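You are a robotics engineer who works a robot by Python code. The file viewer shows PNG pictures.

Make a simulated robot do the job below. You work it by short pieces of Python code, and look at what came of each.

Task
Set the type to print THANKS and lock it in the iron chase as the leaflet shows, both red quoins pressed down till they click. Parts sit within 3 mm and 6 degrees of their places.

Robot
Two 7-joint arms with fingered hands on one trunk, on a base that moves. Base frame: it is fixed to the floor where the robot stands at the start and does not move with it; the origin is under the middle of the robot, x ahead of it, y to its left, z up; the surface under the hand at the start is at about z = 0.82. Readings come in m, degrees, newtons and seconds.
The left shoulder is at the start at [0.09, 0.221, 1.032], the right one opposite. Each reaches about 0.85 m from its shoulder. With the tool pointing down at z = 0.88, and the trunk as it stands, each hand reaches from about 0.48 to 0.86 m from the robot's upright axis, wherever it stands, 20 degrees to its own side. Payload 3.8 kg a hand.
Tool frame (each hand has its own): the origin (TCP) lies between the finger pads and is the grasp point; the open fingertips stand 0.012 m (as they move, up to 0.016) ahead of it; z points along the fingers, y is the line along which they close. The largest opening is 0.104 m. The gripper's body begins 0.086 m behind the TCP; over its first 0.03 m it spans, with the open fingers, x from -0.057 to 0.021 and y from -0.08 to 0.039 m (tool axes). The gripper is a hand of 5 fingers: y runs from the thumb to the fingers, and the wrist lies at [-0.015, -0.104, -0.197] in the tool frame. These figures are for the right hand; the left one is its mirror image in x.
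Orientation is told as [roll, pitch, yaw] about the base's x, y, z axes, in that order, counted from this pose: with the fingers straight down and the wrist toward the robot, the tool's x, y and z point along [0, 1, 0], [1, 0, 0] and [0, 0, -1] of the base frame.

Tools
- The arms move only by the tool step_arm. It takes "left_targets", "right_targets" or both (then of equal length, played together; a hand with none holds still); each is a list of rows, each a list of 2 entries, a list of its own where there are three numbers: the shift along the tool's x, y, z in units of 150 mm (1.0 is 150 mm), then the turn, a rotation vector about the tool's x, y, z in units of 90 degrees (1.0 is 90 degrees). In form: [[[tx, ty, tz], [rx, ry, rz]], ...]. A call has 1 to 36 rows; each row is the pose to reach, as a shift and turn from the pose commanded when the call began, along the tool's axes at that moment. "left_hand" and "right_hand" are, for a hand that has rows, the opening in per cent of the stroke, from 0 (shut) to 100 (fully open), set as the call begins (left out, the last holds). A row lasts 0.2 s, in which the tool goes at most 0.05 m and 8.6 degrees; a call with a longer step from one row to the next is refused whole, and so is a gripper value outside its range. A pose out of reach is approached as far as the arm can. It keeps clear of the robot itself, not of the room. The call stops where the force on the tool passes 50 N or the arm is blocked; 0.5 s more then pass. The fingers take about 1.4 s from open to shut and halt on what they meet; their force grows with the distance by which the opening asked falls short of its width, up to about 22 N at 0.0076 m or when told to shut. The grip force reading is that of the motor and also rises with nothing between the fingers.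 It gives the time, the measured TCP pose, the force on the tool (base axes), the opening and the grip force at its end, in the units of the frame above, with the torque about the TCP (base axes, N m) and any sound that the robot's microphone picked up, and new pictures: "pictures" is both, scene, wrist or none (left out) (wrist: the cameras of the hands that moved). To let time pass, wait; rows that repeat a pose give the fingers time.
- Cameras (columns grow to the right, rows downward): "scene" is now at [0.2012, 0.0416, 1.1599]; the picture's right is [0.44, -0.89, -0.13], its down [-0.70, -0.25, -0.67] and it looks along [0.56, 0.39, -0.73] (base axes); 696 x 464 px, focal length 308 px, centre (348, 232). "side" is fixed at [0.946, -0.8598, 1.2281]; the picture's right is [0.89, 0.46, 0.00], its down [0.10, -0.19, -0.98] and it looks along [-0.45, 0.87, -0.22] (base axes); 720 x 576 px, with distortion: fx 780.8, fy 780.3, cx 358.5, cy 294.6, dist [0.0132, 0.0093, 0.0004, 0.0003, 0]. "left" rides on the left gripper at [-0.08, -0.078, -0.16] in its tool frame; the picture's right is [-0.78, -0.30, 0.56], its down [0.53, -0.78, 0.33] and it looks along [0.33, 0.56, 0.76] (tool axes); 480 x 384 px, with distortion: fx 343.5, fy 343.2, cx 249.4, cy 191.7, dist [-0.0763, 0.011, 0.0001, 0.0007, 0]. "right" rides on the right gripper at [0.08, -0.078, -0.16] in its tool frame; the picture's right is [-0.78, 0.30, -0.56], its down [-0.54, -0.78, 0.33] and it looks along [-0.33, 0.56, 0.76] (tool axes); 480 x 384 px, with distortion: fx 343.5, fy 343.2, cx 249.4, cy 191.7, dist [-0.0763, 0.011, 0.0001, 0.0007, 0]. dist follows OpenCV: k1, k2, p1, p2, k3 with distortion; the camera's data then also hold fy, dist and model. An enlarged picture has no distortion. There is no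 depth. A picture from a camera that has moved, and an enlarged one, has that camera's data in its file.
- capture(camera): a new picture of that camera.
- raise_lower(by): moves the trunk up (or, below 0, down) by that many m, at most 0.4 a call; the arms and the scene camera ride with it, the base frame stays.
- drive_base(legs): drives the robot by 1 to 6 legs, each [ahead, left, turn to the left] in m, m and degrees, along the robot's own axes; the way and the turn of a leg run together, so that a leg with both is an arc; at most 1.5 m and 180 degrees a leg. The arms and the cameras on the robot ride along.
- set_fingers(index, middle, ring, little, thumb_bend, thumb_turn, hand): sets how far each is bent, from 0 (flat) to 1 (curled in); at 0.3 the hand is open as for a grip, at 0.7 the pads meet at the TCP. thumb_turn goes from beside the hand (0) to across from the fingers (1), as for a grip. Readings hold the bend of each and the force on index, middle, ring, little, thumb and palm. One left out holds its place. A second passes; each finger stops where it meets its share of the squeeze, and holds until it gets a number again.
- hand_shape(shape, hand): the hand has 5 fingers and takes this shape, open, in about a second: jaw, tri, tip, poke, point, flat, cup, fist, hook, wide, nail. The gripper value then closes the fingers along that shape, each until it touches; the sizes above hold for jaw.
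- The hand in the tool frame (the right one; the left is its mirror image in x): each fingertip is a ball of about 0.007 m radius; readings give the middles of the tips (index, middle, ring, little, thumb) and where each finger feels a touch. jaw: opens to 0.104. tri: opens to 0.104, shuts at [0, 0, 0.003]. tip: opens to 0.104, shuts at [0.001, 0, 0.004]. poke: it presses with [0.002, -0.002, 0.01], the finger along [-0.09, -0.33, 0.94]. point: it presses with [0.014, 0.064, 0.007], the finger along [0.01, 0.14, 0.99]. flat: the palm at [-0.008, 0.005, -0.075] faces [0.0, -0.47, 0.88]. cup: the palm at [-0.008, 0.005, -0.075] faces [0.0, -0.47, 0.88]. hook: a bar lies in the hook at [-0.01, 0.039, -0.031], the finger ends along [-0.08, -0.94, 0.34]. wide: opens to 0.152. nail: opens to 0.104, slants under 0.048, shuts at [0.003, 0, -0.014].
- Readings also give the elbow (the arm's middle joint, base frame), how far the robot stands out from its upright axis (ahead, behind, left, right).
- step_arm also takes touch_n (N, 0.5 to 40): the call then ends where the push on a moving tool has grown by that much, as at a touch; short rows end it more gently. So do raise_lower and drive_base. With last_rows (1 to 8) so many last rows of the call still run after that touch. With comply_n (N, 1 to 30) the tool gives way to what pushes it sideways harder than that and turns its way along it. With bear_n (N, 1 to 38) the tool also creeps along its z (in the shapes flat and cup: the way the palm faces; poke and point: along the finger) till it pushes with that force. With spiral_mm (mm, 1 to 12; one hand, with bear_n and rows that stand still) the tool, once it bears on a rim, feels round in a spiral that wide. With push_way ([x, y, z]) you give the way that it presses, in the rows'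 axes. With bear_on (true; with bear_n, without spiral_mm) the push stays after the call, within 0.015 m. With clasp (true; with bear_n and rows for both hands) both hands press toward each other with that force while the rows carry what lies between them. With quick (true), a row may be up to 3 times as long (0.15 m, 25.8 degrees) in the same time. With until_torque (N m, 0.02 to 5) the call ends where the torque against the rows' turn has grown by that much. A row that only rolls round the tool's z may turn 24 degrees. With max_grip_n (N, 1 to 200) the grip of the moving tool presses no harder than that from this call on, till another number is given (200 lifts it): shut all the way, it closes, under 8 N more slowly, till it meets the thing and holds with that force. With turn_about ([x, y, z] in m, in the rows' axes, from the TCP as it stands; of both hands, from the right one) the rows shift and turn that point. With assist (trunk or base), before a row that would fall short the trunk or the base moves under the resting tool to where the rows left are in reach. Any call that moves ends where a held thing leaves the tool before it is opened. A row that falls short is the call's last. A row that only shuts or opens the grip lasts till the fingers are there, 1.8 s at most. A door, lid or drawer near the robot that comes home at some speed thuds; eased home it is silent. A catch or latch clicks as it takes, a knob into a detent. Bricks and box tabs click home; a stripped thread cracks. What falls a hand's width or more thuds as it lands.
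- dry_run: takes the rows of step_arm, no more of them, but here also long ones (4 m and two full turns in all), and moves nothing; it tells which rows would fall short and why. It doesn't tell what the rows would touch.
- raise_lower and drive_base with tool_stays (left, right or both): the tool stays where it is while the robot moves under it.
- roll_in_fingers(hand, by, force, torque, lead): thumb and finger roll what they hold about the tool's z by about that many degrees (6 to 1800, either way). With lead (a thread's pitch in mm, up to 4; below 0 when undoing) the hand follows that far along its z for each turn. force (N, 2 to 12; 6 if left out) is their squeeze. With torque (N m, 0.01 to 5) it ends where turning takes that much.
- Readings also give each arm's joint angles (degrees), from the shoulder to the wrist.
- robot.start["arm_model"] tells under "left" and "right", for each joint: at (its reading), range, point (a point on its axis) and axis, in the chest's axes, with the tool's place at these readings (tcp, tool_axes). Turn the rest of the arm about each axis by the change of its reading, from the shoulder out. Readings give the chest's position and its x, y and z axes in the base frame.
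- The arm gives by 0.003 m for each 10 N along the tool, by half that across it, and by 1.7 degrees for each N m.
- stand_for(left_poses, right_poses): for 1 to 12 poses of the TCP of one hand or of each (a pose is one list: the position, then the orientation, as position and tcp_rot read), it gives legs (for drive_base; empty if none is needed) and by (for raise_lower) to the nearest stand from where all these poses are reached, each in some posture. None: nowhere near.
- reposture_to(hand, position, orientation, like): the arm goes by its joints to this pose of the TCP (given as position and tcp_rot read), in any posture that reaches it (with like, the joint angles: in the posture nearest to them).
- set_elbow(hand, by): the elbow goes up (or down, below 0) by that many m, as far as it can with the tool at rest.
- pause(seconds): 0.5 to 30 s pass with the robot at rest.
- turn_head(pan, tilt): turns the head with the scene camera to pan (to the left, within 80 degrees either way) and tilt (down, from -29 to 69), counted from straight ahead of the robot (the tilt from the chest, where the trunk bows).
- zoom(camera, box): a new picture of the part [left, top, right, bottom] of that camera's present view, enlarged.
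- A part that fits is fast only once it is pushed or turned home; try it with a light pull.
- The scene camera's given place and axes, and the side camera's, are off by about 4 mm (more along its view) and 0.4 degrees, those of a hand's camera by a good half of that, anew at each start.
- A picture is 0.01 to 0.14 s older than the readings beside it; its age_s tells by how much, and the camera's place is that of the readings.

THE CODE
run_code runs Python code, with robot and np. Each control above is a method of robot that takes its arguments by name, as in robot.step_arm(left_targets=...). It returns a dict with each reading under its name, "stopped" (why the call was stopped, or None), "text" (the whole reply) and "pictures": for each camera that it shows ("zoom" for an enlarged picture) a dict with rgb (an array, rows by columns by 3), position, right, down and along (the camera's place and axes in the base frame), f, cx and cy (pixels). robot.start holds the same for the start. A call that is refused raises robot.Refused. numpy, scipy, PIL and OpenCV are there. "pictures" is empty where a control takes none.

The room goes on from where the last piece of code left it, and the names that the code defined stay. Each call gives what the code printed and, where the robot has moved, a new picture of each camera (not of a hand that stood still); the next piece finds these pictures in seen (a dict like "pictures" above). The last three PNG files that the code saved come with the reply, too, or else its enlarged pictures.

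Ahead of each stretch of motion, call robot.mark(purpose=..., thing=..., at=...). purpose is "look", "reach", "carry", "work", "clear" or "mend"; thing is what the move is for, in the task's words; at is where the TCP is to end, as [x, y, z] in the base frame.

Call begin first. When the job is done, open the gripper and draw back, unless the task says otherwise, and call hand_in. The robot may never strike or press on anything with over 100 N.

Request:
begin()

```text
The code runs in /workdir/runs/start0.
t: 0.0
left_position: [0.4338, 0.4107, 1.0999]
left_tcp_rot: [0.0, 0.0, 0.0]
left_wrist_force: [0.1, -0.2, 0.2]
left_moment: [0.0, 0.01, 0.0]
left_opening: 0.1037
left_gripper_force: 0.1
left_shape: jaw
left_bend: [0.3, 0.3, 0.3, 0.3, 0.3, 0.97]
left_finger forces: [0.0, 0.0, 0.0, 0.0, 0.1, 0.0]
left_fingertips: [[-0.006, 0.0584, 0.0032], [0.0104, 0.0593, 0.0042], [0.0281, 0.0597, 0.0002], [0.0431, 0.0566, -0.0189], [-0.0003, -0.0587, 0.0021]]
left_joint angles: [76.0, 74.7, -2.5, 108.7, 82.4, -113.9, 20.5]
left_elbow: [0.1729, 0.5017, 1.0166]
right_position: [0.4257, -0.0653, 1.1076]
right_tcp_rot: [0.0, 0.1, 0.0]
right_wrist_force: [-0.4, 0.2, -1.0]
right_moment: [-0.04, 0.01, 0.0]
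right_opening: 0.1037
right_gripper_force: 0.3
right_shape: jaw
right_bend: [0.3, 0.3, 0.3, 0.3, 0.3, 0.97]
right_finger forces: [0.1, 0.0, 0.0, 0.0, 0.1, 0.0]
right_fingertips: [[0.0065, 0.0586, 0.0029], [-0.0113, 0.0596, 0.004], [-0.0276, 0.0588, -0.0003], [-0.0433, 0.0569, -0.0198], [-0.0002, -0.0587, 0.0015]]
right_joint angles: [127.0, 33.9, -58.9, 114.9, -93.9, 115.2, -103.7]
right_elbow: [0.3228, -0.3635, 1.1364]
trunk travel left (down, up): [-0.125, 0.331]
robot x, y, heading: [-0.0002, -0.0001, -0.0]
stands out: [0.51, 0.316, 0.572, 0.433]
chest position: [0.0523, 0.0002, 1.0434]
chest axes: [[0.9593, 0.0, -0.2825], [0.0, 1.0, -0.0001], [0.2825, 0.0001, 0.9593]]
head pan, tilt: [27.4, 33.1]
at 0 s; pictures: scene, right, left, side
```

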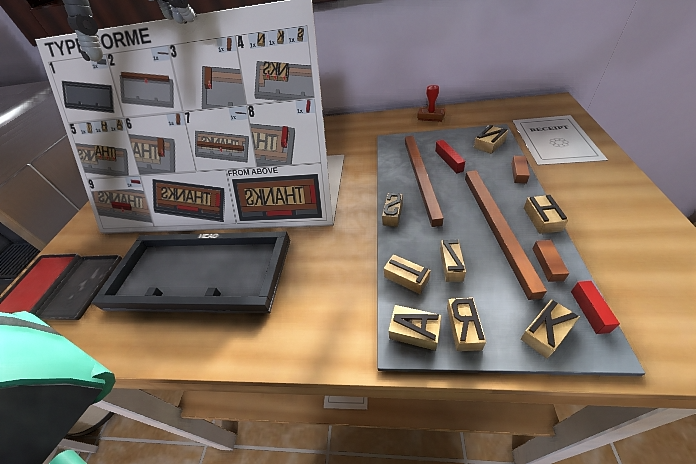

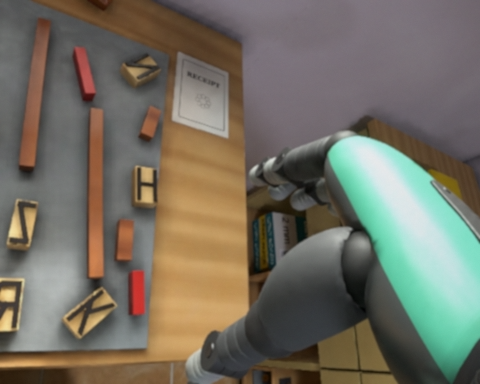

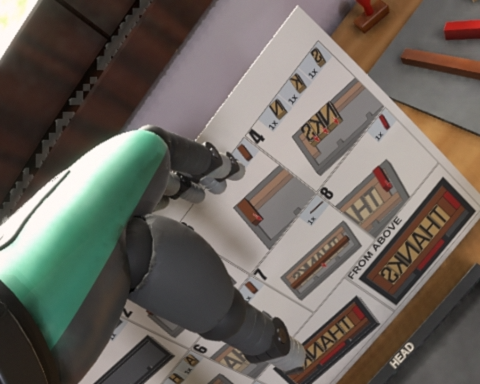

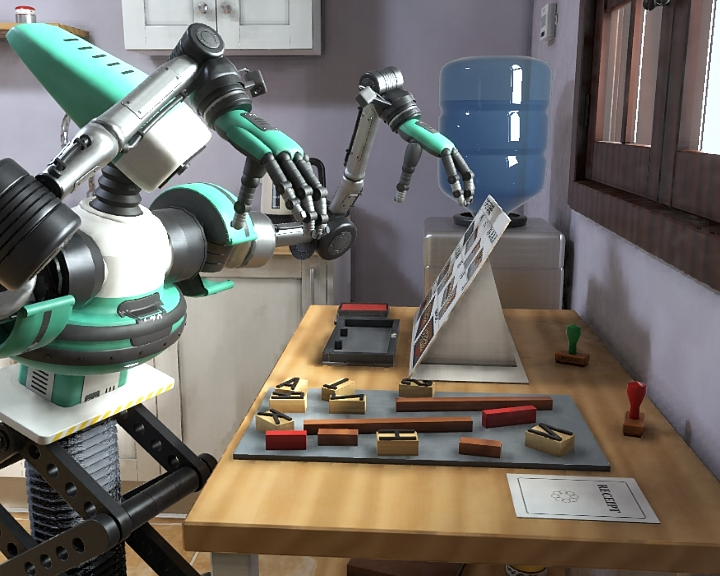

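```python
from PIL import Image
import cv2
print(robot.start.keys())
def save(p,name):
    Image.fromarray(p['rgb']).save(name)
for i,b in enumerate([[40,20,200,140],[170,10,330,130],[70,110,230,230]]):
    z=robot.zoom(camera='scene',box=b)
    p=z['pictures']['zoom']; print(p['rgb'].shape, {k:v for k,v in p.items() if k!='rgb'})
    save(p,f'z{i}.png')
print(robot.start['arm_model'])
```

```text
dict_keys(['stopped', 'text', 't', 'left_position', 'left_tcp_rot', 'left_wrist_force', 'left_moment', 'left_opening', 'left_gripper_force', 'left_shape', 'left_bend', 'left_finger forces', 'left_fingertips', 'left_joint angles', 'left_elbow', 'right_position', 'right_tcp_rot', 'right_wrist_force', 'right_moment', 'right_opening', 'right_gripper_force', 'right_shape', 'right_bend', 'right_finger forces', 'right_fingertips', 'right_joint angles', 'right_elbow', 'trunk travel left (down, up)', 'robot x, y, heading', 'stands out', 'chest position', 'chest axes', 'head pan, tilt', 'pictures', 'arm_model'])
(464, 696, 3) {'position': array([0.2012, 0.0416, 1.1599]), 'right': array([ 0.4421, -0.8875, -0.1301]), 'down': array([-0.7011, -0.2514, -0.6673]), 'along': array([ 0.5595,  0.3862, -0.7334]), 'f': 1189.2, 'cx': 1229.6, 'cy': 819.7, 'age_s': 0.11}
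(464, 696, 3) {'position': array([0.2012, 0.0416, 1.1599]), 'right': array([ 0.4421, -0.8875, -0.1301]), 'down': array([-0.7011, -0.2514, -0.6673]), 'along': array([ 0.5595,  0.3862, -0.7334]), 'f': 1189.2, 'cx': 726.9, 'cy': 858.4, 'age_s': 0.11}
(464, 696, 3) {'position': array([0.2012, 0.0416, 1.1599]), 'right': array([ 0.4421, -0.8875, -0.1301]), 'down': array([-0.7011, -0.2514, -0.6673]), 'along': array([ 0.5595,  0.3862, -0.7334]), 'f': 1189.2, 'cx': 1113.6, 'cy': 471.7, 'age_s': 0.11}
{'left': {'at': [75.95, 74.72, -2.48, 108.67, 82.44, -113.86, 20.46], 'range': [[-66.0, 170.0], [-23.0, 147.0], [-147.0, 147.0], [2.0, 144.0], [-164.0, 164.0], [-115.0, 115.0], [-172.0, 172.0]], 'point': [[0.0396, 0.152, 0.0002], [0.0396, 0.221, 0.0002], [0.062, 0.3055, -0.0054], [0.1227, 0.5024, 0.0099], [0.152, 0.4957, 0.1147], [0.1935, 0.4244, 0.3219], [0.2377, 0.4244, 0.2892]], 'axis': [[0.0, -1.0, -0.0001], [0.2425, -0.0001, 0.9702], [-0.2557, -0.9646, 0.0638], [0.9245, -0.2633, -0.2757], [-0.186, 0.3197, -0.9291], [-0.2082, -0.9369, -0.2807], [-0.8029, -0.0002, 0.5961]], 'slides': [False, False, False, False, False, False, False], 'tcp': [0.3494, 0.4095, 0.1622], 'tool_axes': [[-0.0002, 1.0, 0.0001], [0.9593, 0.0001, 0.2825], [0.2825, 0.0001, -0.9593]]}, 'right': {'at': [126.99, 33.92, -58.94, 114.86, -93.88, 115.16, -103.66], 'range': [[-66.0, 170.0], [-23.0, 147.0], [-147.0, 147.0], [2.0, 144.0], [-164.0, 164.0], [-115.0, 115.0], [-172.0, 172.0]], 'point': [[0.0396, -0.1522, 0.0002], [0.0396, -0.2212, 0.0002], [0.0977, -0.2701, 0.0439], [0.2353, -0.3631, 0.1667], [0.2315, -0.277, 0.2334], [0.1837, -0.0808, 0.3282], [0.2279, -0.0808, 0.2954]], 'axis': [[0.0, -1.0, -0.0001], [0.6019, 0.0001, -0.7986], [0.6627, -0.5581, 0.4994], [-0.7455, -0.4282, 0.5108], [-0.214, 0.8796, 0.425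], [-0.5794, 0.236, -0.7802], [0.8028, 0.0, -0.5962]], 'slides': [False, False, False, False, False, False, False], 'tcp': [0.3396, -0.0658, 0.1685], 'tool_axes': [[-0.0001, 1.0, -0.0001], [0.9593, 0.0001, 0.2824], [0.2824, -0.0001, -0.9593]]}}
at 0 s; pictures: z0.png, z1.png, z2.png
```

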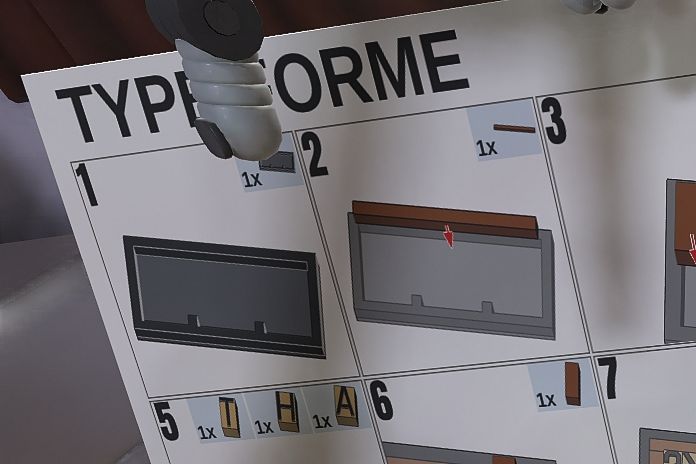

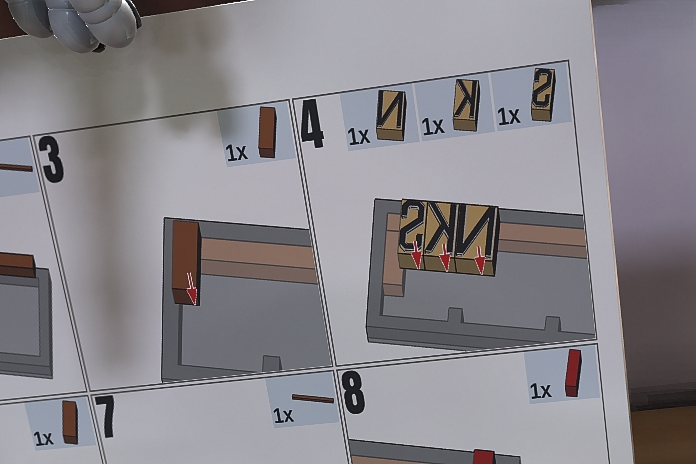

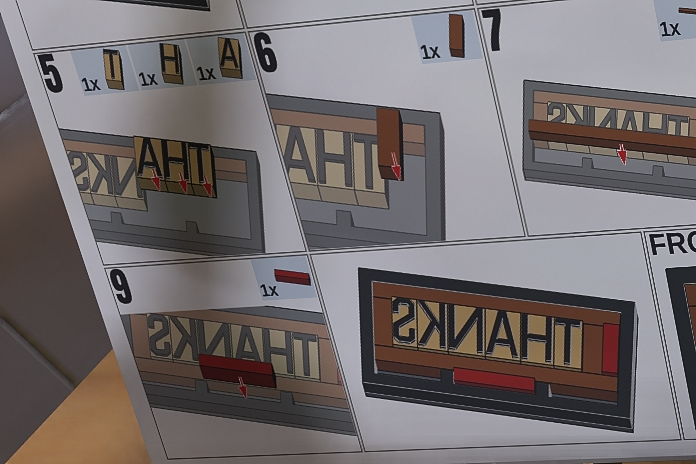

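```python
def Z(cam,b,name):
    z=robot.zoom(camera=cam,box=b)
    p=z['pictures']['zoom']; save(p,name); return p
Z('scene',[180,95,330,180],'z0.png')
Z('scene',[225,160,335,230],'z1.png')
pc=Z('scene',[85,205,305,345],'z2.png')
```

```text
at 0 s; pictures: z0.png, z1.png, z2.png
```

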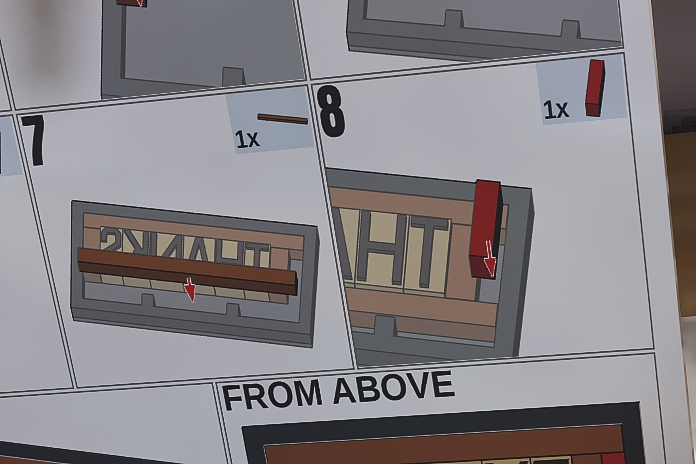

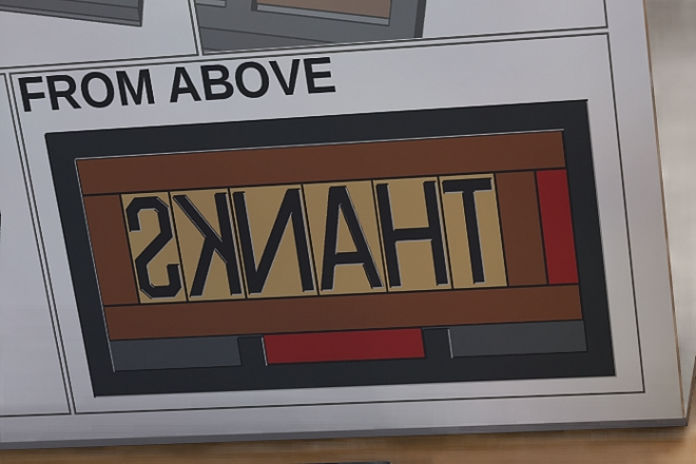

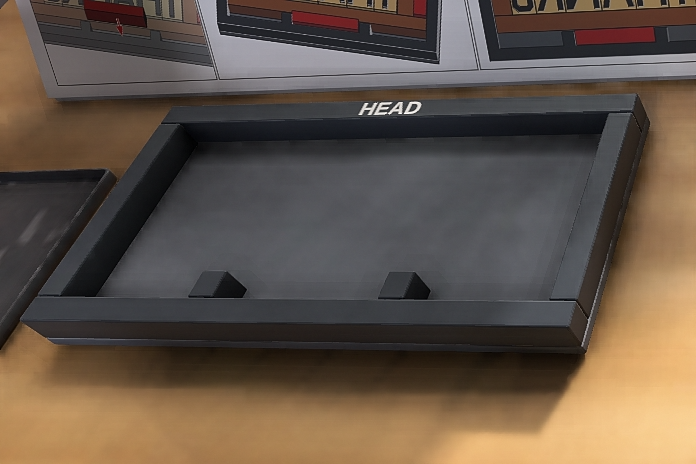

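```python
p0=Z('scene',[370,110,580,250],'z0.png')
p1=Z('scene',[370,230,520,360],'z1.png')
p2=Z('scene',[480,220,660,380],'z2.png')
```

```text
at 0 s; pictures: z0.png, z1.png, z2.png
```

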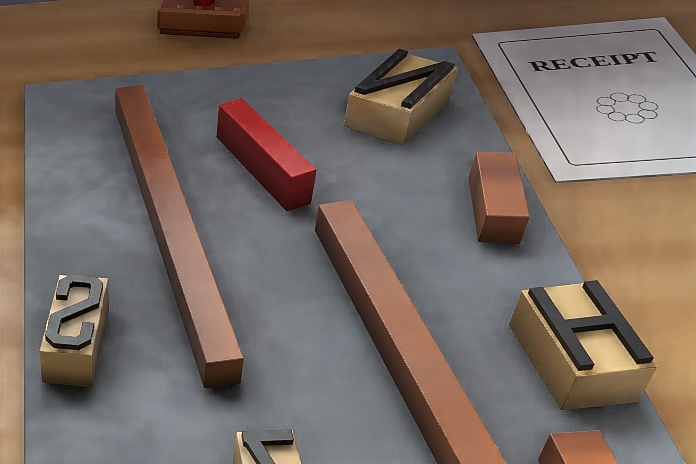

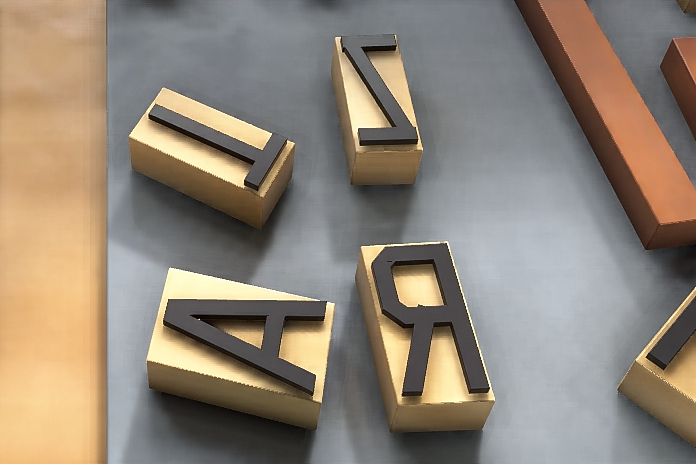

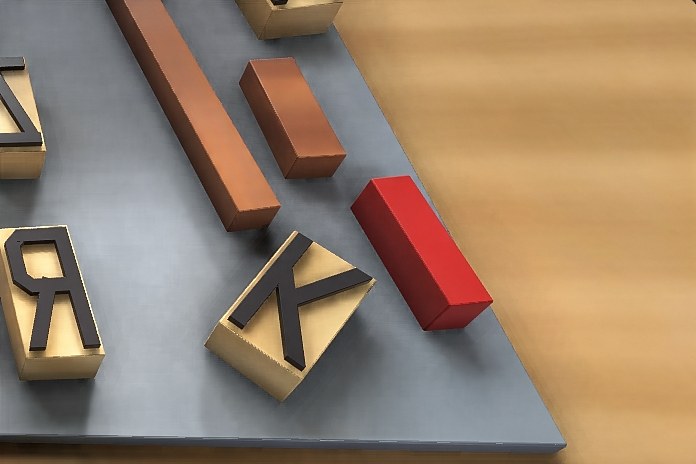

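```python
P0=robot.start['pictures']
for k,p in P0.items(): print(k,{a:v for a,v in p.items() if a!='rgb'})
s0=Z('side',[225,365,425,485],'z0.png')
s1=Z('side',[400,365,620,485],'z1.png')
s2=Z('side',[300,290,430,385],'z2.png')
print({a:v for a,v in s0.items() if a!='rgb'})
```

```text
scene {'position': array([0.2012, 0.0416, 1.1599]), 'right': array([ 0.4421, -0.8875, -0.1301]), 'down': array([-0.7011, -0.2514, -0.6673]), 'along': array([ 0.5595,  0.3862, -0.7334]), 'f': 307.5, 'cx': 348.0, 'cy': 232.0, 'age_s': 0.11}
right {'position': array([0.3491, 0.0156, 1.2697]), 'right': array([ 0.2963, -0.7758,  0.557 ]), 'down': array([-0.7767, -0.5352, -0.3322]), 'along': array([ 0.5558, -0.3343, -0.7612]), 'f': 343.5, 'cx': 249.4, 'cy': 191.7, 'fy': 343.2, 'dist': array([-0.0763,  0.011 ,  0.0001,  0.0007,  0.    ]), 'model': 'radial', 'age_s': 0.11}
left {'position': array([0.3563, 0.3307, 1.2591]), 'right': array([-0.2956, -0.7767, -0.5562]), 'down': array([-0.7766,  0.5344, -0.3337]), 'along': array([ 0.5563,  0.3333, -0.7612]), 'f': 343.5, 'cx': 249.4, 'cy': 191.7, 'fy': 343.2, 'dist': array([-0.0763,  0.011 ,  0.0001,  0.0007,  0.    ]), 'model': 'radial', 'age_s': 0.1}
side {'position': array([ 0.946 , -0.8598,  1.2281]), 'right': array([0.8885, 0.4589, 0.    ]), 'down': array([ 0.1004, -0.1944, -0.9758]), 'along': array([-0.4478,  0.867 , -0.2188]), 'f': 780.8, 'cx': 358.5, 'cy': 294.6, 'fy': 780.3, 'dist': array([0.0132, 0.0093, 0.0004, 0.0003, 0.    ]), 'model': 'radial', 'age_s': 0.108}
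{'position': array([ 0.946 , -0.8598,  1.2281]), 'right': array([0.8885, 0.4589, 0.    ]), 'down': array([ 0.1004, -0.1944, -0.9758]), 'along': array([-0.4478,  0.867 , -0.2188]), 'f': 2812.2, 'cx': 480.4, 'cy': -180.2, 'age_s': 0.108}
at 0 s; pictures: z0.png, z1.png, z2.png
```

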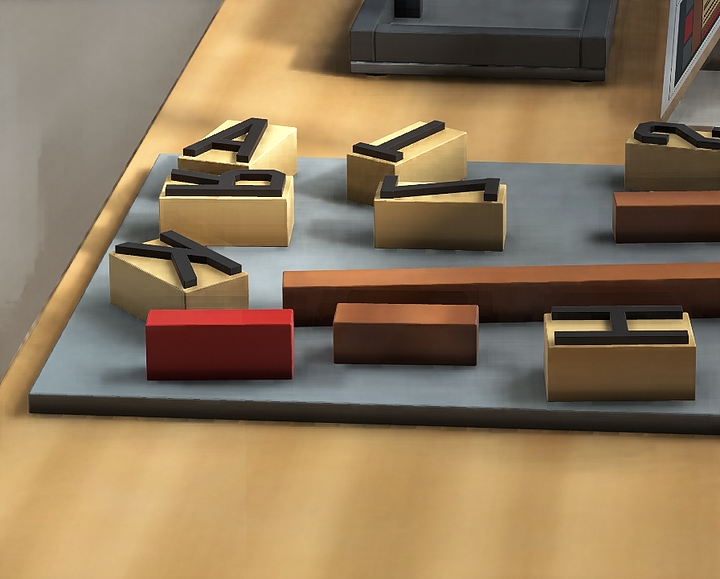

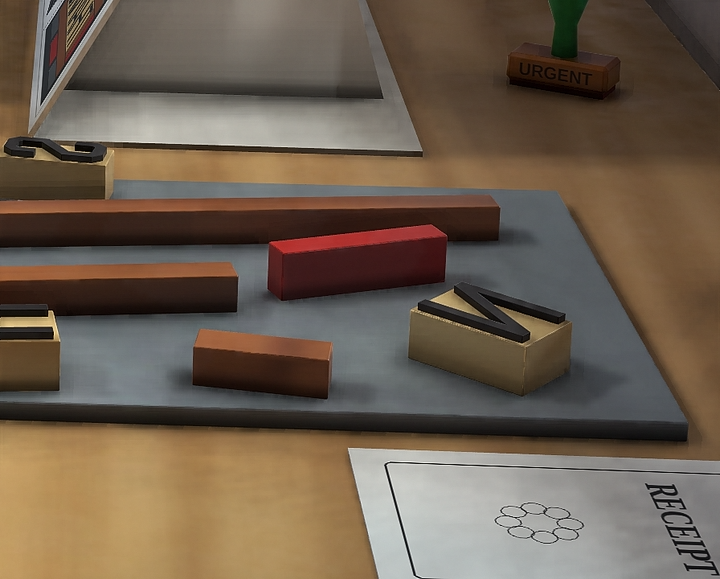

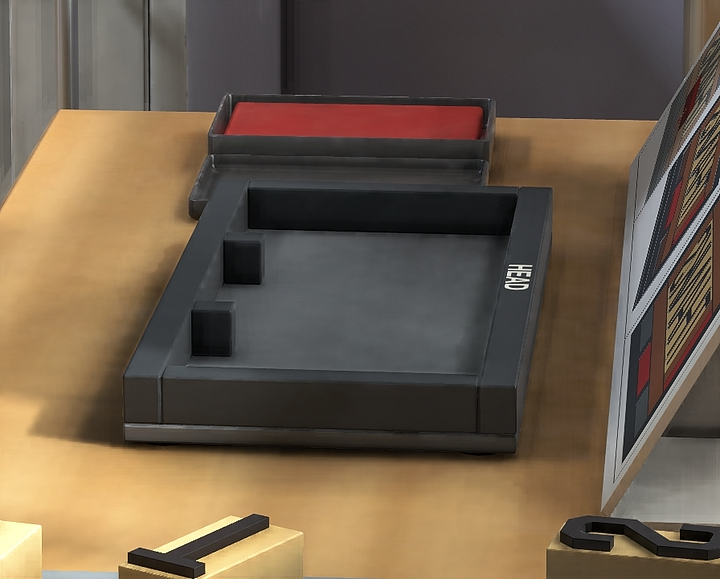

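```python
from scipy.spatial.transform import Rotation as R
from scipy.optimize import least_squares
np.set_printoptions(precision=4,suppress=True,linewidth=160)
def ray(p,uv):
    u,v=uv
    x=(u-p['cx'])/p['f']; y=(v-p['cy'])/p.get('fy',p['f'])
    if p.get('dist') is not None:
        K=np.array([[p['f'],0,p['cx']],[0,p.get('fy',p['f']),p['cy']],[0,0,1]])
        x,y=cv2.undistortPoints(np.array([[[u,v]]],float),K,np.array(p['dist']))[0,0]
    d=p['along']+x*p['right']+y*p['down']
    return np.array(p['position']),d/np.linalg.norm(d)
def onz(p,uv,z):
    o,d=ray(p,uv); return o+d*(z-o[2])/d[2]
def proj(p,X):
    X=np.atleast_2d(X)-p['position']
    c=np.stack([X@p['right'],X@p['down'],X@p['along']],-1)
    x=c[:,0]/c[:,2]; y=c[:,1]/c[:,2]
    if p.get('dist') is not None:
        k1,k2,p1,p2,k3=p['dist']; r2=x*x+y*y; s=1+k1*r2+k2*r2**2+k3*r2**3
        x,y=x*s+2*p1*x*y+p2*(r2+2*x*x), y*s+p1*(r2+2*y*y)+2*p2*x*y
    return np.stack([p['cx']+p['f']*x,p['cy']+p.get('fy',p['f'])*y],-1)
def tri(*obs):
    A=np.zeros((3,3));b=np.zeros(3);rs=[ray(p,uv) for p,uv in obs]
    for o,d in rs:
        M=np.eye(3)-np.outer(d,d);A+=M;b+=M@o
    X=np.linalg.solve(A,b)
    return X,[round(float(np.linalg.norm(np.cross(X-o,d)))*1000,1) for o,d in rs]
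print('chase near right top',tri((pc,(573,321)),(s2,(124,376))))
print('chase far right top',tri((pc,(637,94)),(s2,(517,388))))
print('chase far left top',tri((pc,(172,108)),(s2,(552,188))))
print('inner far left',tri((pc,(181,124)),(s2,(518,193))))
print('inner near left',tri((pc,(85,296)),(s2,(248,187))))
print('inner near right',tri((pc,(550,299)),(s2,(166,366))))
print('inner far right',tri((pc,(609,113)),(s2,(479,375))))
print('stone near right',tri((p2,(567,446)),(s0,(29,395))))
print('stone far right',tri((p0,(456,47)),(s1,(688,423))))
print('stone far left',tri((p0,(25,84)),(s1,(560,192))))
print('quoin top near right',tri((p2,(493,301)),(s0,(146,324))))
print('quoin top far right',tri((p2,(411,176)),(s0,(293,323))))
print('quoin bot near right',tri((p2,(464,328)),(s0,(147,379))))
print('short top near right',tri((p2,(346,154)),(s0,(333,323))))
print('short bot near right',tri((p2,(331,177)),(s0,(334,363))))
print('H top near right',tri((p0,(658,368)),(s0,(548,346))))
print('H bot near right',tri((p0,(638,402)),(s0,(548,400))))
def rect(p,z,x0,x1,y0,y1,res=0.0005):
    xs=np.arange(x1,x0,-res); ys=np.arange(y1,y0,-res)
    X,Y=np.meshgrid(xs,ys,indexing='ij')
    uv=proj(p,np.stack([X.ravel(),Y.ravel(),np.full(X.size,z)],-1)).reshape(X.shape+(2,)).astype(np.float32)
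    return cv2.remap(p['rgb'],uv[...,0]-0.5,uv[...,1]-0.5,cv2.INTER_CUBIC)
Image.fromarray(rect(P0['scene'],0.845,0.2,0.75,-0.2,0.55,0.0007)).save('z0.png')
```

```text
chase near right top (array([0.3045, 0.2515, 0.8394]), [2.3, 2.3])
chase far right top (array([0.4155, 0.2979, 0.838 ]), [1.1, 1.1])
chase far left top (array([0.3241, 0.5251, 0.8384]), [0.8, 0.8])
inner far left (array([0.318 , 0.5089, 0.8394]), [0.7, 0.7])
inner near left (array([0.2327, 0.4615, 0.8416]), [0.2, 0.2])
inner near right (array([0.3097, 0.2675, 0.8386]), [1.5, 1.5])
inner far right (array([0.4003, 0.3031, 0.8387]), [1.2, 1.2])
stone near right (array([ 0.3932, -0.1287,  0.8222]), [0.1, 0.1])
stone far right (array([0.8151, 0.0498, 0.8234]), [0.1, 0.1])
stone far left (array([0.7181, 0.2803, 0.8222]), [0.6, 0.6])
quoin top near right (array([ 0.4242, -0.1013,  0.8443]), [0.4, 0.4])
quoin top far right (array([ 0.4689, -0.0779,  0.8443]), [0.1, 0.1])
quoin bot near right (array([ 0.424 , -0.1015,  0.8238]), [0.3, 0.3])
short top near right (array([ 0.4749, -0.059 ,  0.8389]), [0.9, 0.9])
short bot near right (array([ 0.4746, -0.0589,  0.8235]), [0.5, 0.5])
H top near right (array([ 0.5557, -0.0535,  0.8438]), [0.3, 0.3])
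H bot near right (array([ 0.5558, -0.0533,  0.824 ]), [0.3, 0.3])
at 0 s; pictures: z0.png
```

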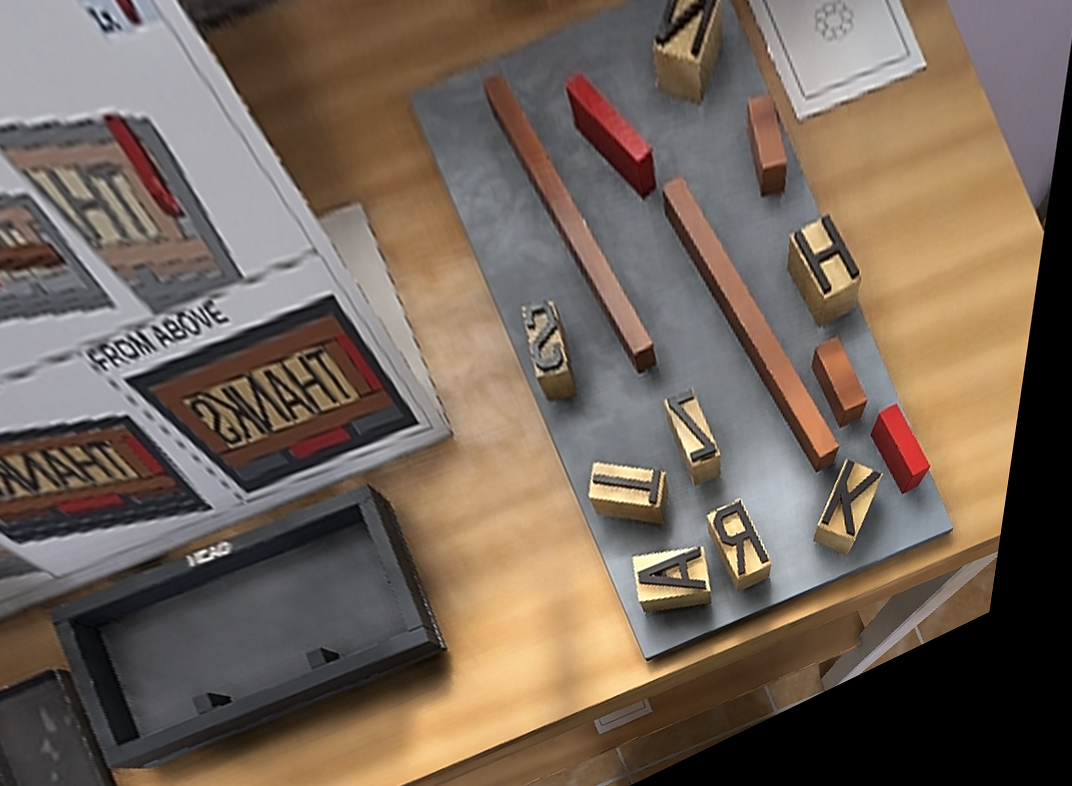

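```python
def mosaic(cam,box,k=6):
    W,H={'scene':(696,464),'side':(720,576),'left':(480,384),'right':(480,384)}[cam]
    tw,th=W/k,H/k
    l,t,r,b=box
    nx=max(1,int(np.ceil((r-l-4)/(tw-6)))); ny=max(1,int(np.ceil((b-t-4)/(th-6))))
    tiles=[]
    for j in range(ny):
        for i in range(nx):
            x=l+(i*(r-l-tw)/(nx-1) if nx>1 else (r-l-tw)/2); y=t+(j*(b-t-th)/(ny-1) if ny>1 else (b-t-th)/2)
            x=min(max(x,0),W-tw); y=min(max(y,0),H-th)
            tiles.append(robot.zoom(camera=cam,box=[x,y,x+tw,y+th])['pictures']['zoom'])
    f=tiles[0]['f']
    xs=[(-q['cx'])/q['f']*f for q in tiles]; ys=[(-q['cy'])/q['f']*f for q in tiles]
    cx=-min(xs); cy=-min(ys); Wm=int(max(xs)+cx+W)+1; Hm=int(max(ys)+cy+H)+1
    acc=np.zeros((Hm,Wm,3),np.float32); ws=np.zeros((Hm,Wm),np.float32)
    wy=np.minimum(np.arange(H)+1,H-np.arange(H)).clip(0,25)-1.9; wx=np.minimum(np.arange(W)+1,W-np.arange(W)).clip(0,25)-1.9
    w=np.outer(wy.clip(1e-3),wx.clip(1e-3)).astype(np.float32)
    for q in tiles:
        s=f/q['f']; M=np.array([[s,0,cx-0.5-s*(q['cx']-0.5)],[0,s,cy-0.5-s*(q['cy']-0.5)]])
        acc+=cv2.warpAffine(q['rgb'].astype(np.float32)*w[...,None],M,(Wm,Hm)); ws+=cv2.warpAffine(w,M,(Wm,Hm))
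    out={a:tiles[0][a] for a in('position','right','down','along')}
    out.update(f=f,cx=cx,cy=cy,rgb=(acc/np.maximum(ws,1e-9)[...,None]).clip(0,255).astype(np.uint8))
    return out
MS=mosaic('scene',[80,100,660,390]); MD=mosaic('side',[225,300,620,480])
print(MS['rgb'].shape,MS['f'],MD['rgb'].shape,MD['f'])
TH=np.radians(23.0); U=np.array([np.cos(TH),np.sin(TH),0]); V=np.array([-np.sin(TH),np.cos(TH),0]); Zv=np.array([0,0,1.])
def rectuv(p,z,u0,u1,v0,v1,res=0.0005,grid=0.01):
    us=u1-(np.arange(int(round((u1-u0)/res)))+0.5)*res; vs=v1-(np.arange(int(round((v1-v0)/res)))+0.5)*res
    A,B=np.meshgrid(us,vs,indexing='ij')
    X=A.reshape(-1,1)*U+B.reshape(-1,1)*V+z*Zv
    uv=proj(p,X).reshape(A.shape+(2,)).astype(np.float32)
    return cv2.remap(p['rgb'],uv[...,0]-0.5,uv[...,1]-0.5,cv2.INTER_LINEAR)
Image.fromarray(rectuv(MS,0.844,0.30,0.55,-0.29,-0.01,0.00025)).save('z0.png')
Image.fromarray(rectuv(MS,0.844,0.52,0.79,-0.29,-0.01,0.00025)).save('z1.png')
Image.fromarray(rectuv(MS,0.839,0.36,0.53,0.09,0.38,0.00025)).save('z2.png')
```

```text
Traceback (most recent call last):
  File "code6", line 24, in <module>
    MS=mosaic('scene',[80,100,660,390]); MD=mosaic('side',[225,300,620,480])
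                                            ~~~~~~^^^^^^^^^^^^^^^^^^^^^^^^^^
  File "code6", line 20, in mosaic
    acc+=cv2.warpAffine(q['rgb'].astype(np.float32)*w[...,None],M,(Wm,Hm)); ws+=cv2.warpAffine(w,M,(Wm,Hm))
                        ~~~~~~~~~~~~~~~~~~~~~~~~~~~^~~~~~~~~~~~
ValueError: operands could not be broadcast together with shapes (579,720,3) (576,720,1)
at 0 s; pictures: 049_zoom.png, 050_zoom.png, 051_zoom.png
```

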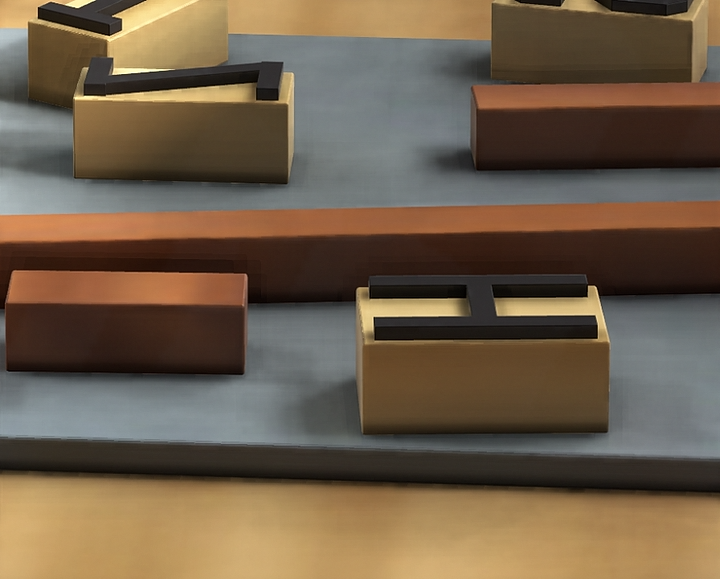

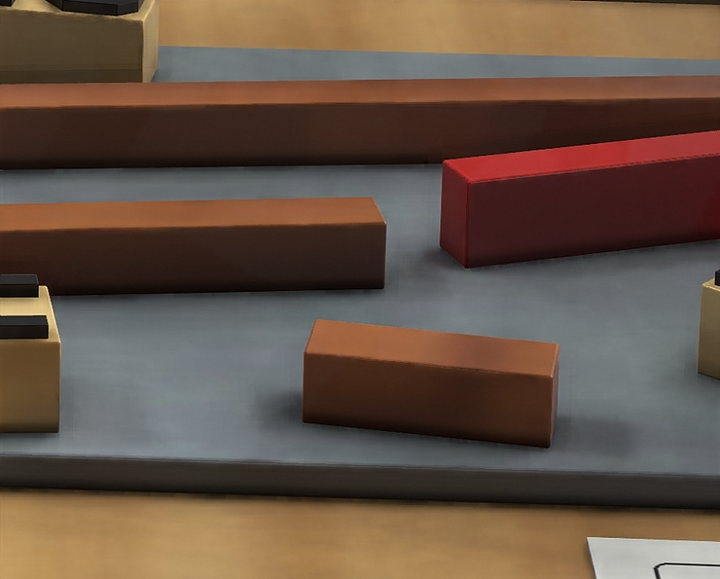

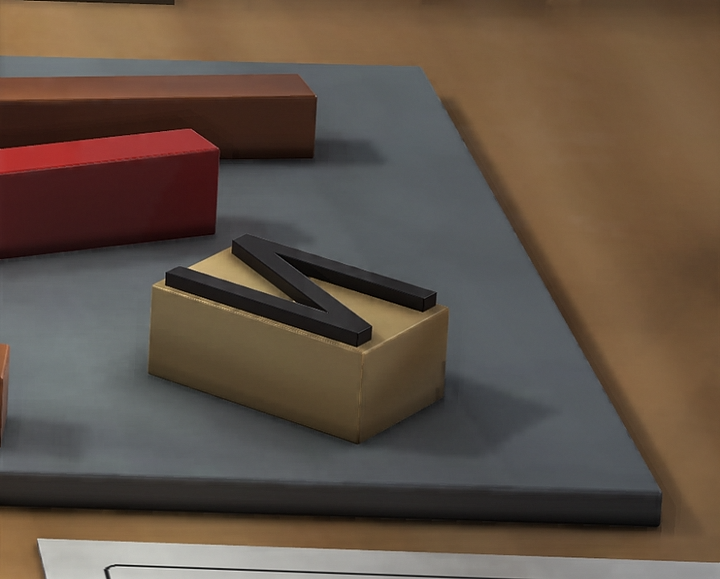

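```python
def mosaic(cam,box,k=6):
    W,H={'scene':(696,464),'side':(720,576),'left':(480,384),'right':(480,384)}[cam]
    tw,th=W/k,H/k
    l,t,r,b=box
    nx=max(1,int(np.ceil((r-l-6)/(tw-6)))); ny=max(1,int(np.ceil((b-t-6)/(th-6))))
    tiles=[]
    for j in range(ny):
        for i in range(nx):
            x=l+(i*(r-l-tw)/(nx-1) if nx>1 else (r-l-tw)/2); y=t+(j*(b-t-th)/(ny-1) if ny>1 else (b-t-th)/2)
            x=float(min(max(x,0),W-tw)); y=float(min(max(y,0),H-th))
            tiles.append(robot.zoom(camera=cam,box=[x,y,x+tw,y+th])['pictures']['zoom'])
    f=tiles[0]['f']; H,W=tiles[0]['rgb'].shape[:2]
    xs=[(-q['cx'])/q['f']*f for q in tiles]; ys=[(-q['cy'])/q['f']*f for q in tiles]
    cx=-min(xs); cy=-min(ys); Wm=int(max(xs)+cx+W)+1; Hm=int(max(ys)+cy+H)+1
    acc=np.zeros((Hm,Wm,3),np.float32); ws=np.zeros((Hm,Wm),np.float32)
    for q in tiles:
        H,W=q['rgb'].shape[:2]
        wy=np.minimum(np.arange(H)+1,H-np.arange(H)).clip(0,25)-1.9; wx=np.minimum(np.arange(W)+1,W-np.arange(W)).clip(0,25)-1.9
        w=np.outer(wy.clip(1e-3),wx.clip(1e-3)).astype(np.float32)
        s=f/q['f']; M=np.array([[s,0,cx-0.5-s*(q['cx']-0.5)],[0,s,cy-0.5-s*(q['cy']-0.5)]])
        acc+=cv2.warpAffine(q['rgb'].astype(np.float32)*w[...,None],M,(Wm,Hm)); ws+=cv2.warpAffine(w,M,(Wm,Hm))
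    out={a:tiles[0][a] for a in('position','right','down','along')}
    out.update(f=f,cx=cx,cy=cy,rgb=(acc/np.maximum(ws,1e-9)[...,None]).clip(0,255).astype(np.uint8))
    return out
MD=mosaic('side',[225,300,620,480])
print(MS['rgb'].shape,MS['f'],MD['rgb'].shape,MD['f'])
TH=np.radians(23.0); U=np.array([np.cos(TH),np.sin(TH),0]); V=np.array([-np.sin(TH),np.cos(TH),0]); Zv=np.array([0,0,1.])
def rectuv(p,z,u0,u1,v0,v1,res=0.0005,grid=0.01):
    us=u1-(np.arange(int(round((u1-u0)/res)))+0.5)*res; vs=v1-(np.arange(int(round((v1-v0)/res)))+0.5)*res
    A,B=np.meshgrid(us,vs,indexing='ij')
    X=A.reshape(-1,1)*U+B.reshape(-1,1)*V+z*Zv
    uv=proj(p,X).reshape(A.shape+(2,)).astype(np.float32)
    return cv2.remap(p['rgb'],uv[...,0]-0.5,uv[...,1]-0.5,cv2.INTER_LINEAR)
Image.fromarray(rectuv(MS,0.844,0.30,0.55,-0.29,-0.01,0.00025)).save('z0.png')
Image.fromarray(rectuv(MS,0.844,0.52,0.79,-0.29,-0.01,0.00025)).save('z1.png')
Image.fromarray(rectuv(MS,0.839,0.36,0.53,0.09,0.38,0.00025)).save('z2.png')
```

```text
(1741, 3481, 3) 1845.3 (1083, 2369, 3) 4683.7
at 0 s; pictures: z0.png, z1.png, z2.png
```

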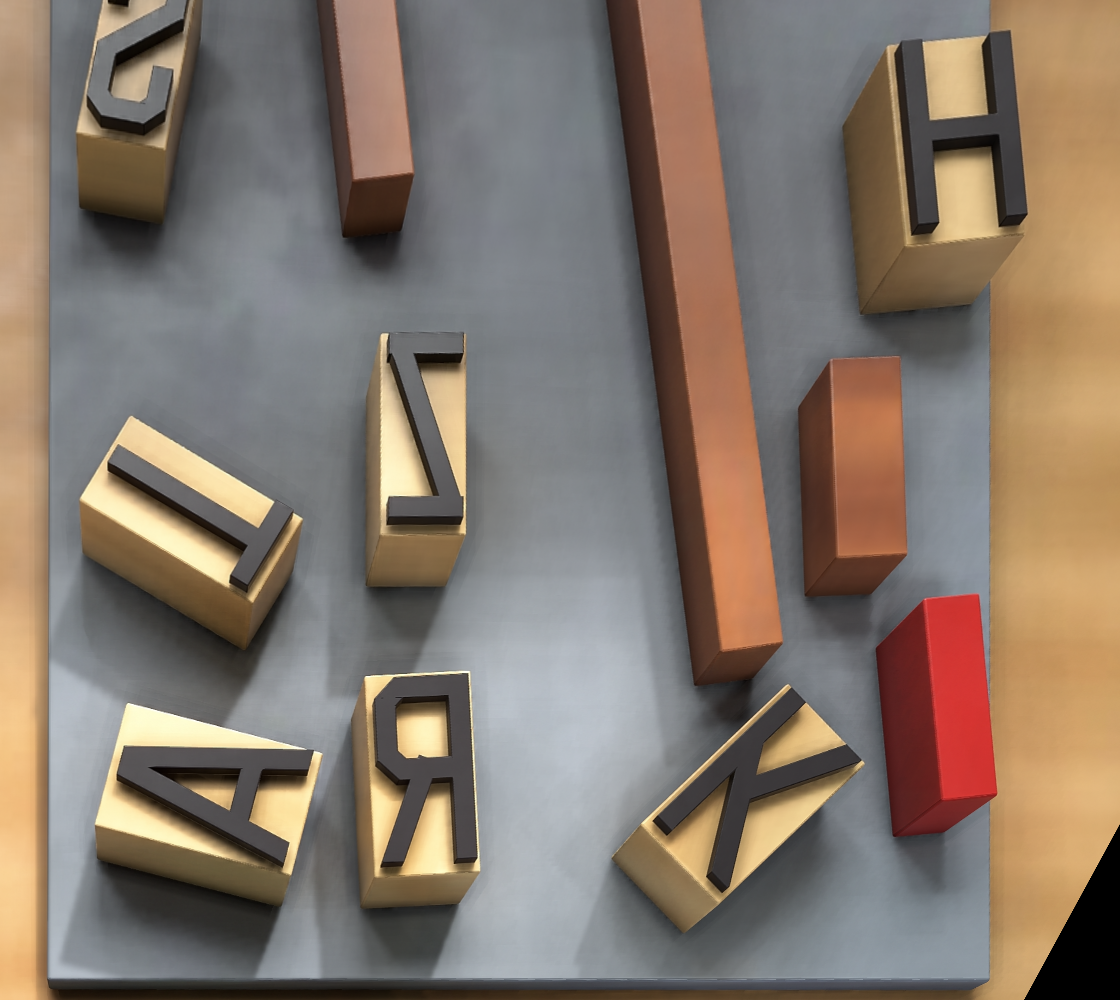

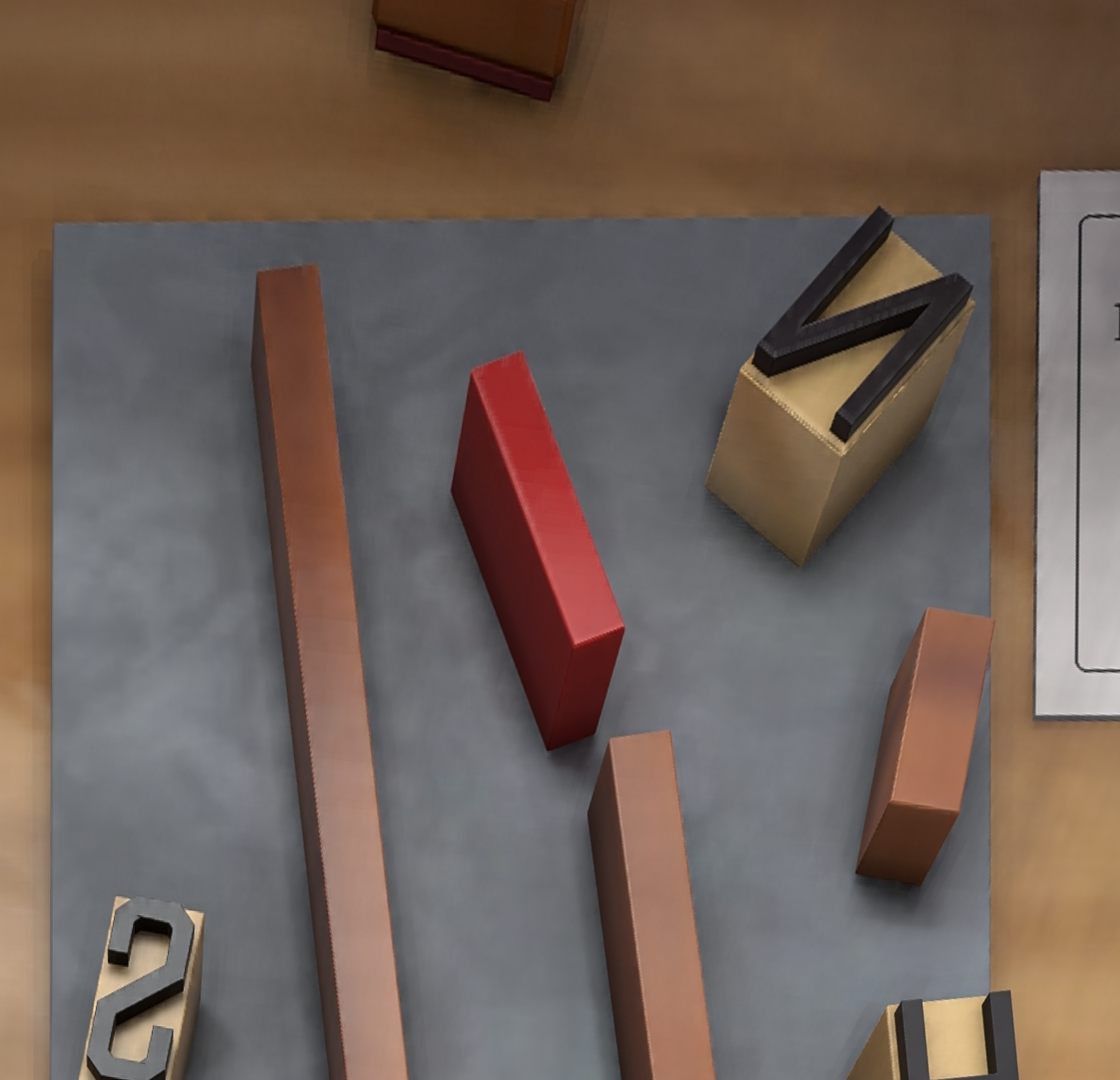

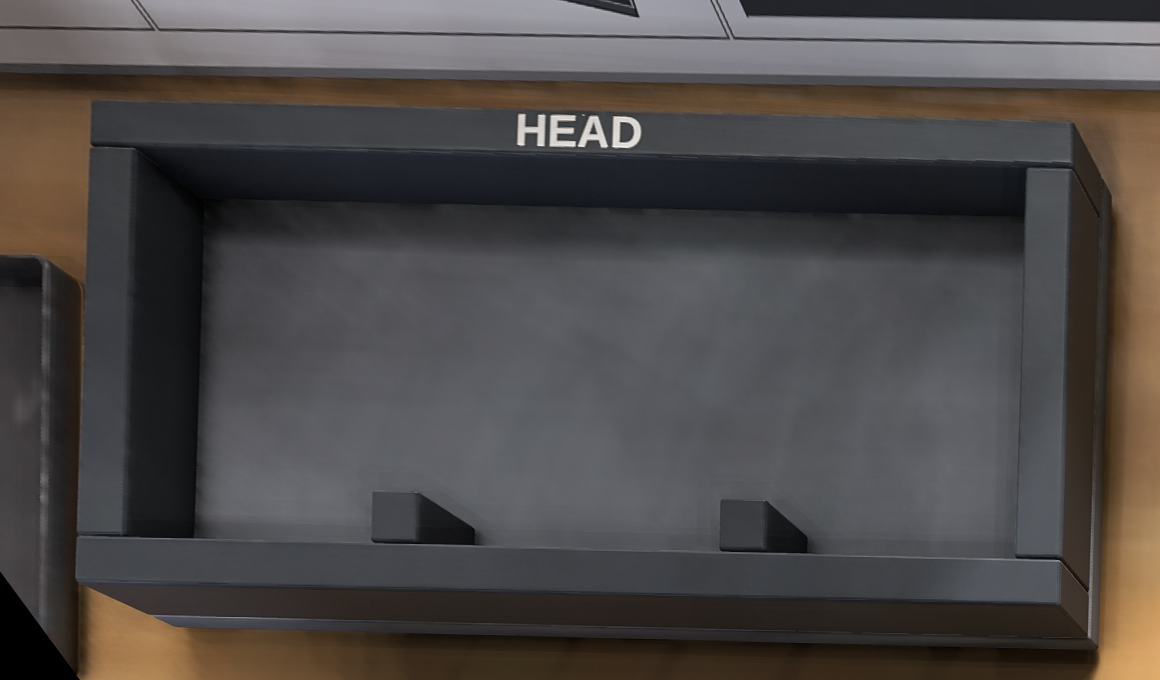

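```python
pl=Z('scene',[222,158,338,235.3],'z1.png')
print(pl['f'],pl['cx'],pl['cy'])
Image.fromarray(cv2.resize(pl['rgb'],None,fx=2,fy=2,interpolation=cv2.INTER_CUBIC)).save('z1.png')
ML=mosaic('left',[340,160,480,320],k=5)
Image.fromarray(ML['rgb']).save('z2.png')
```

```text
1845.3 756.0 444.1
at 0 s; pictures: z1.png, z2.png
```

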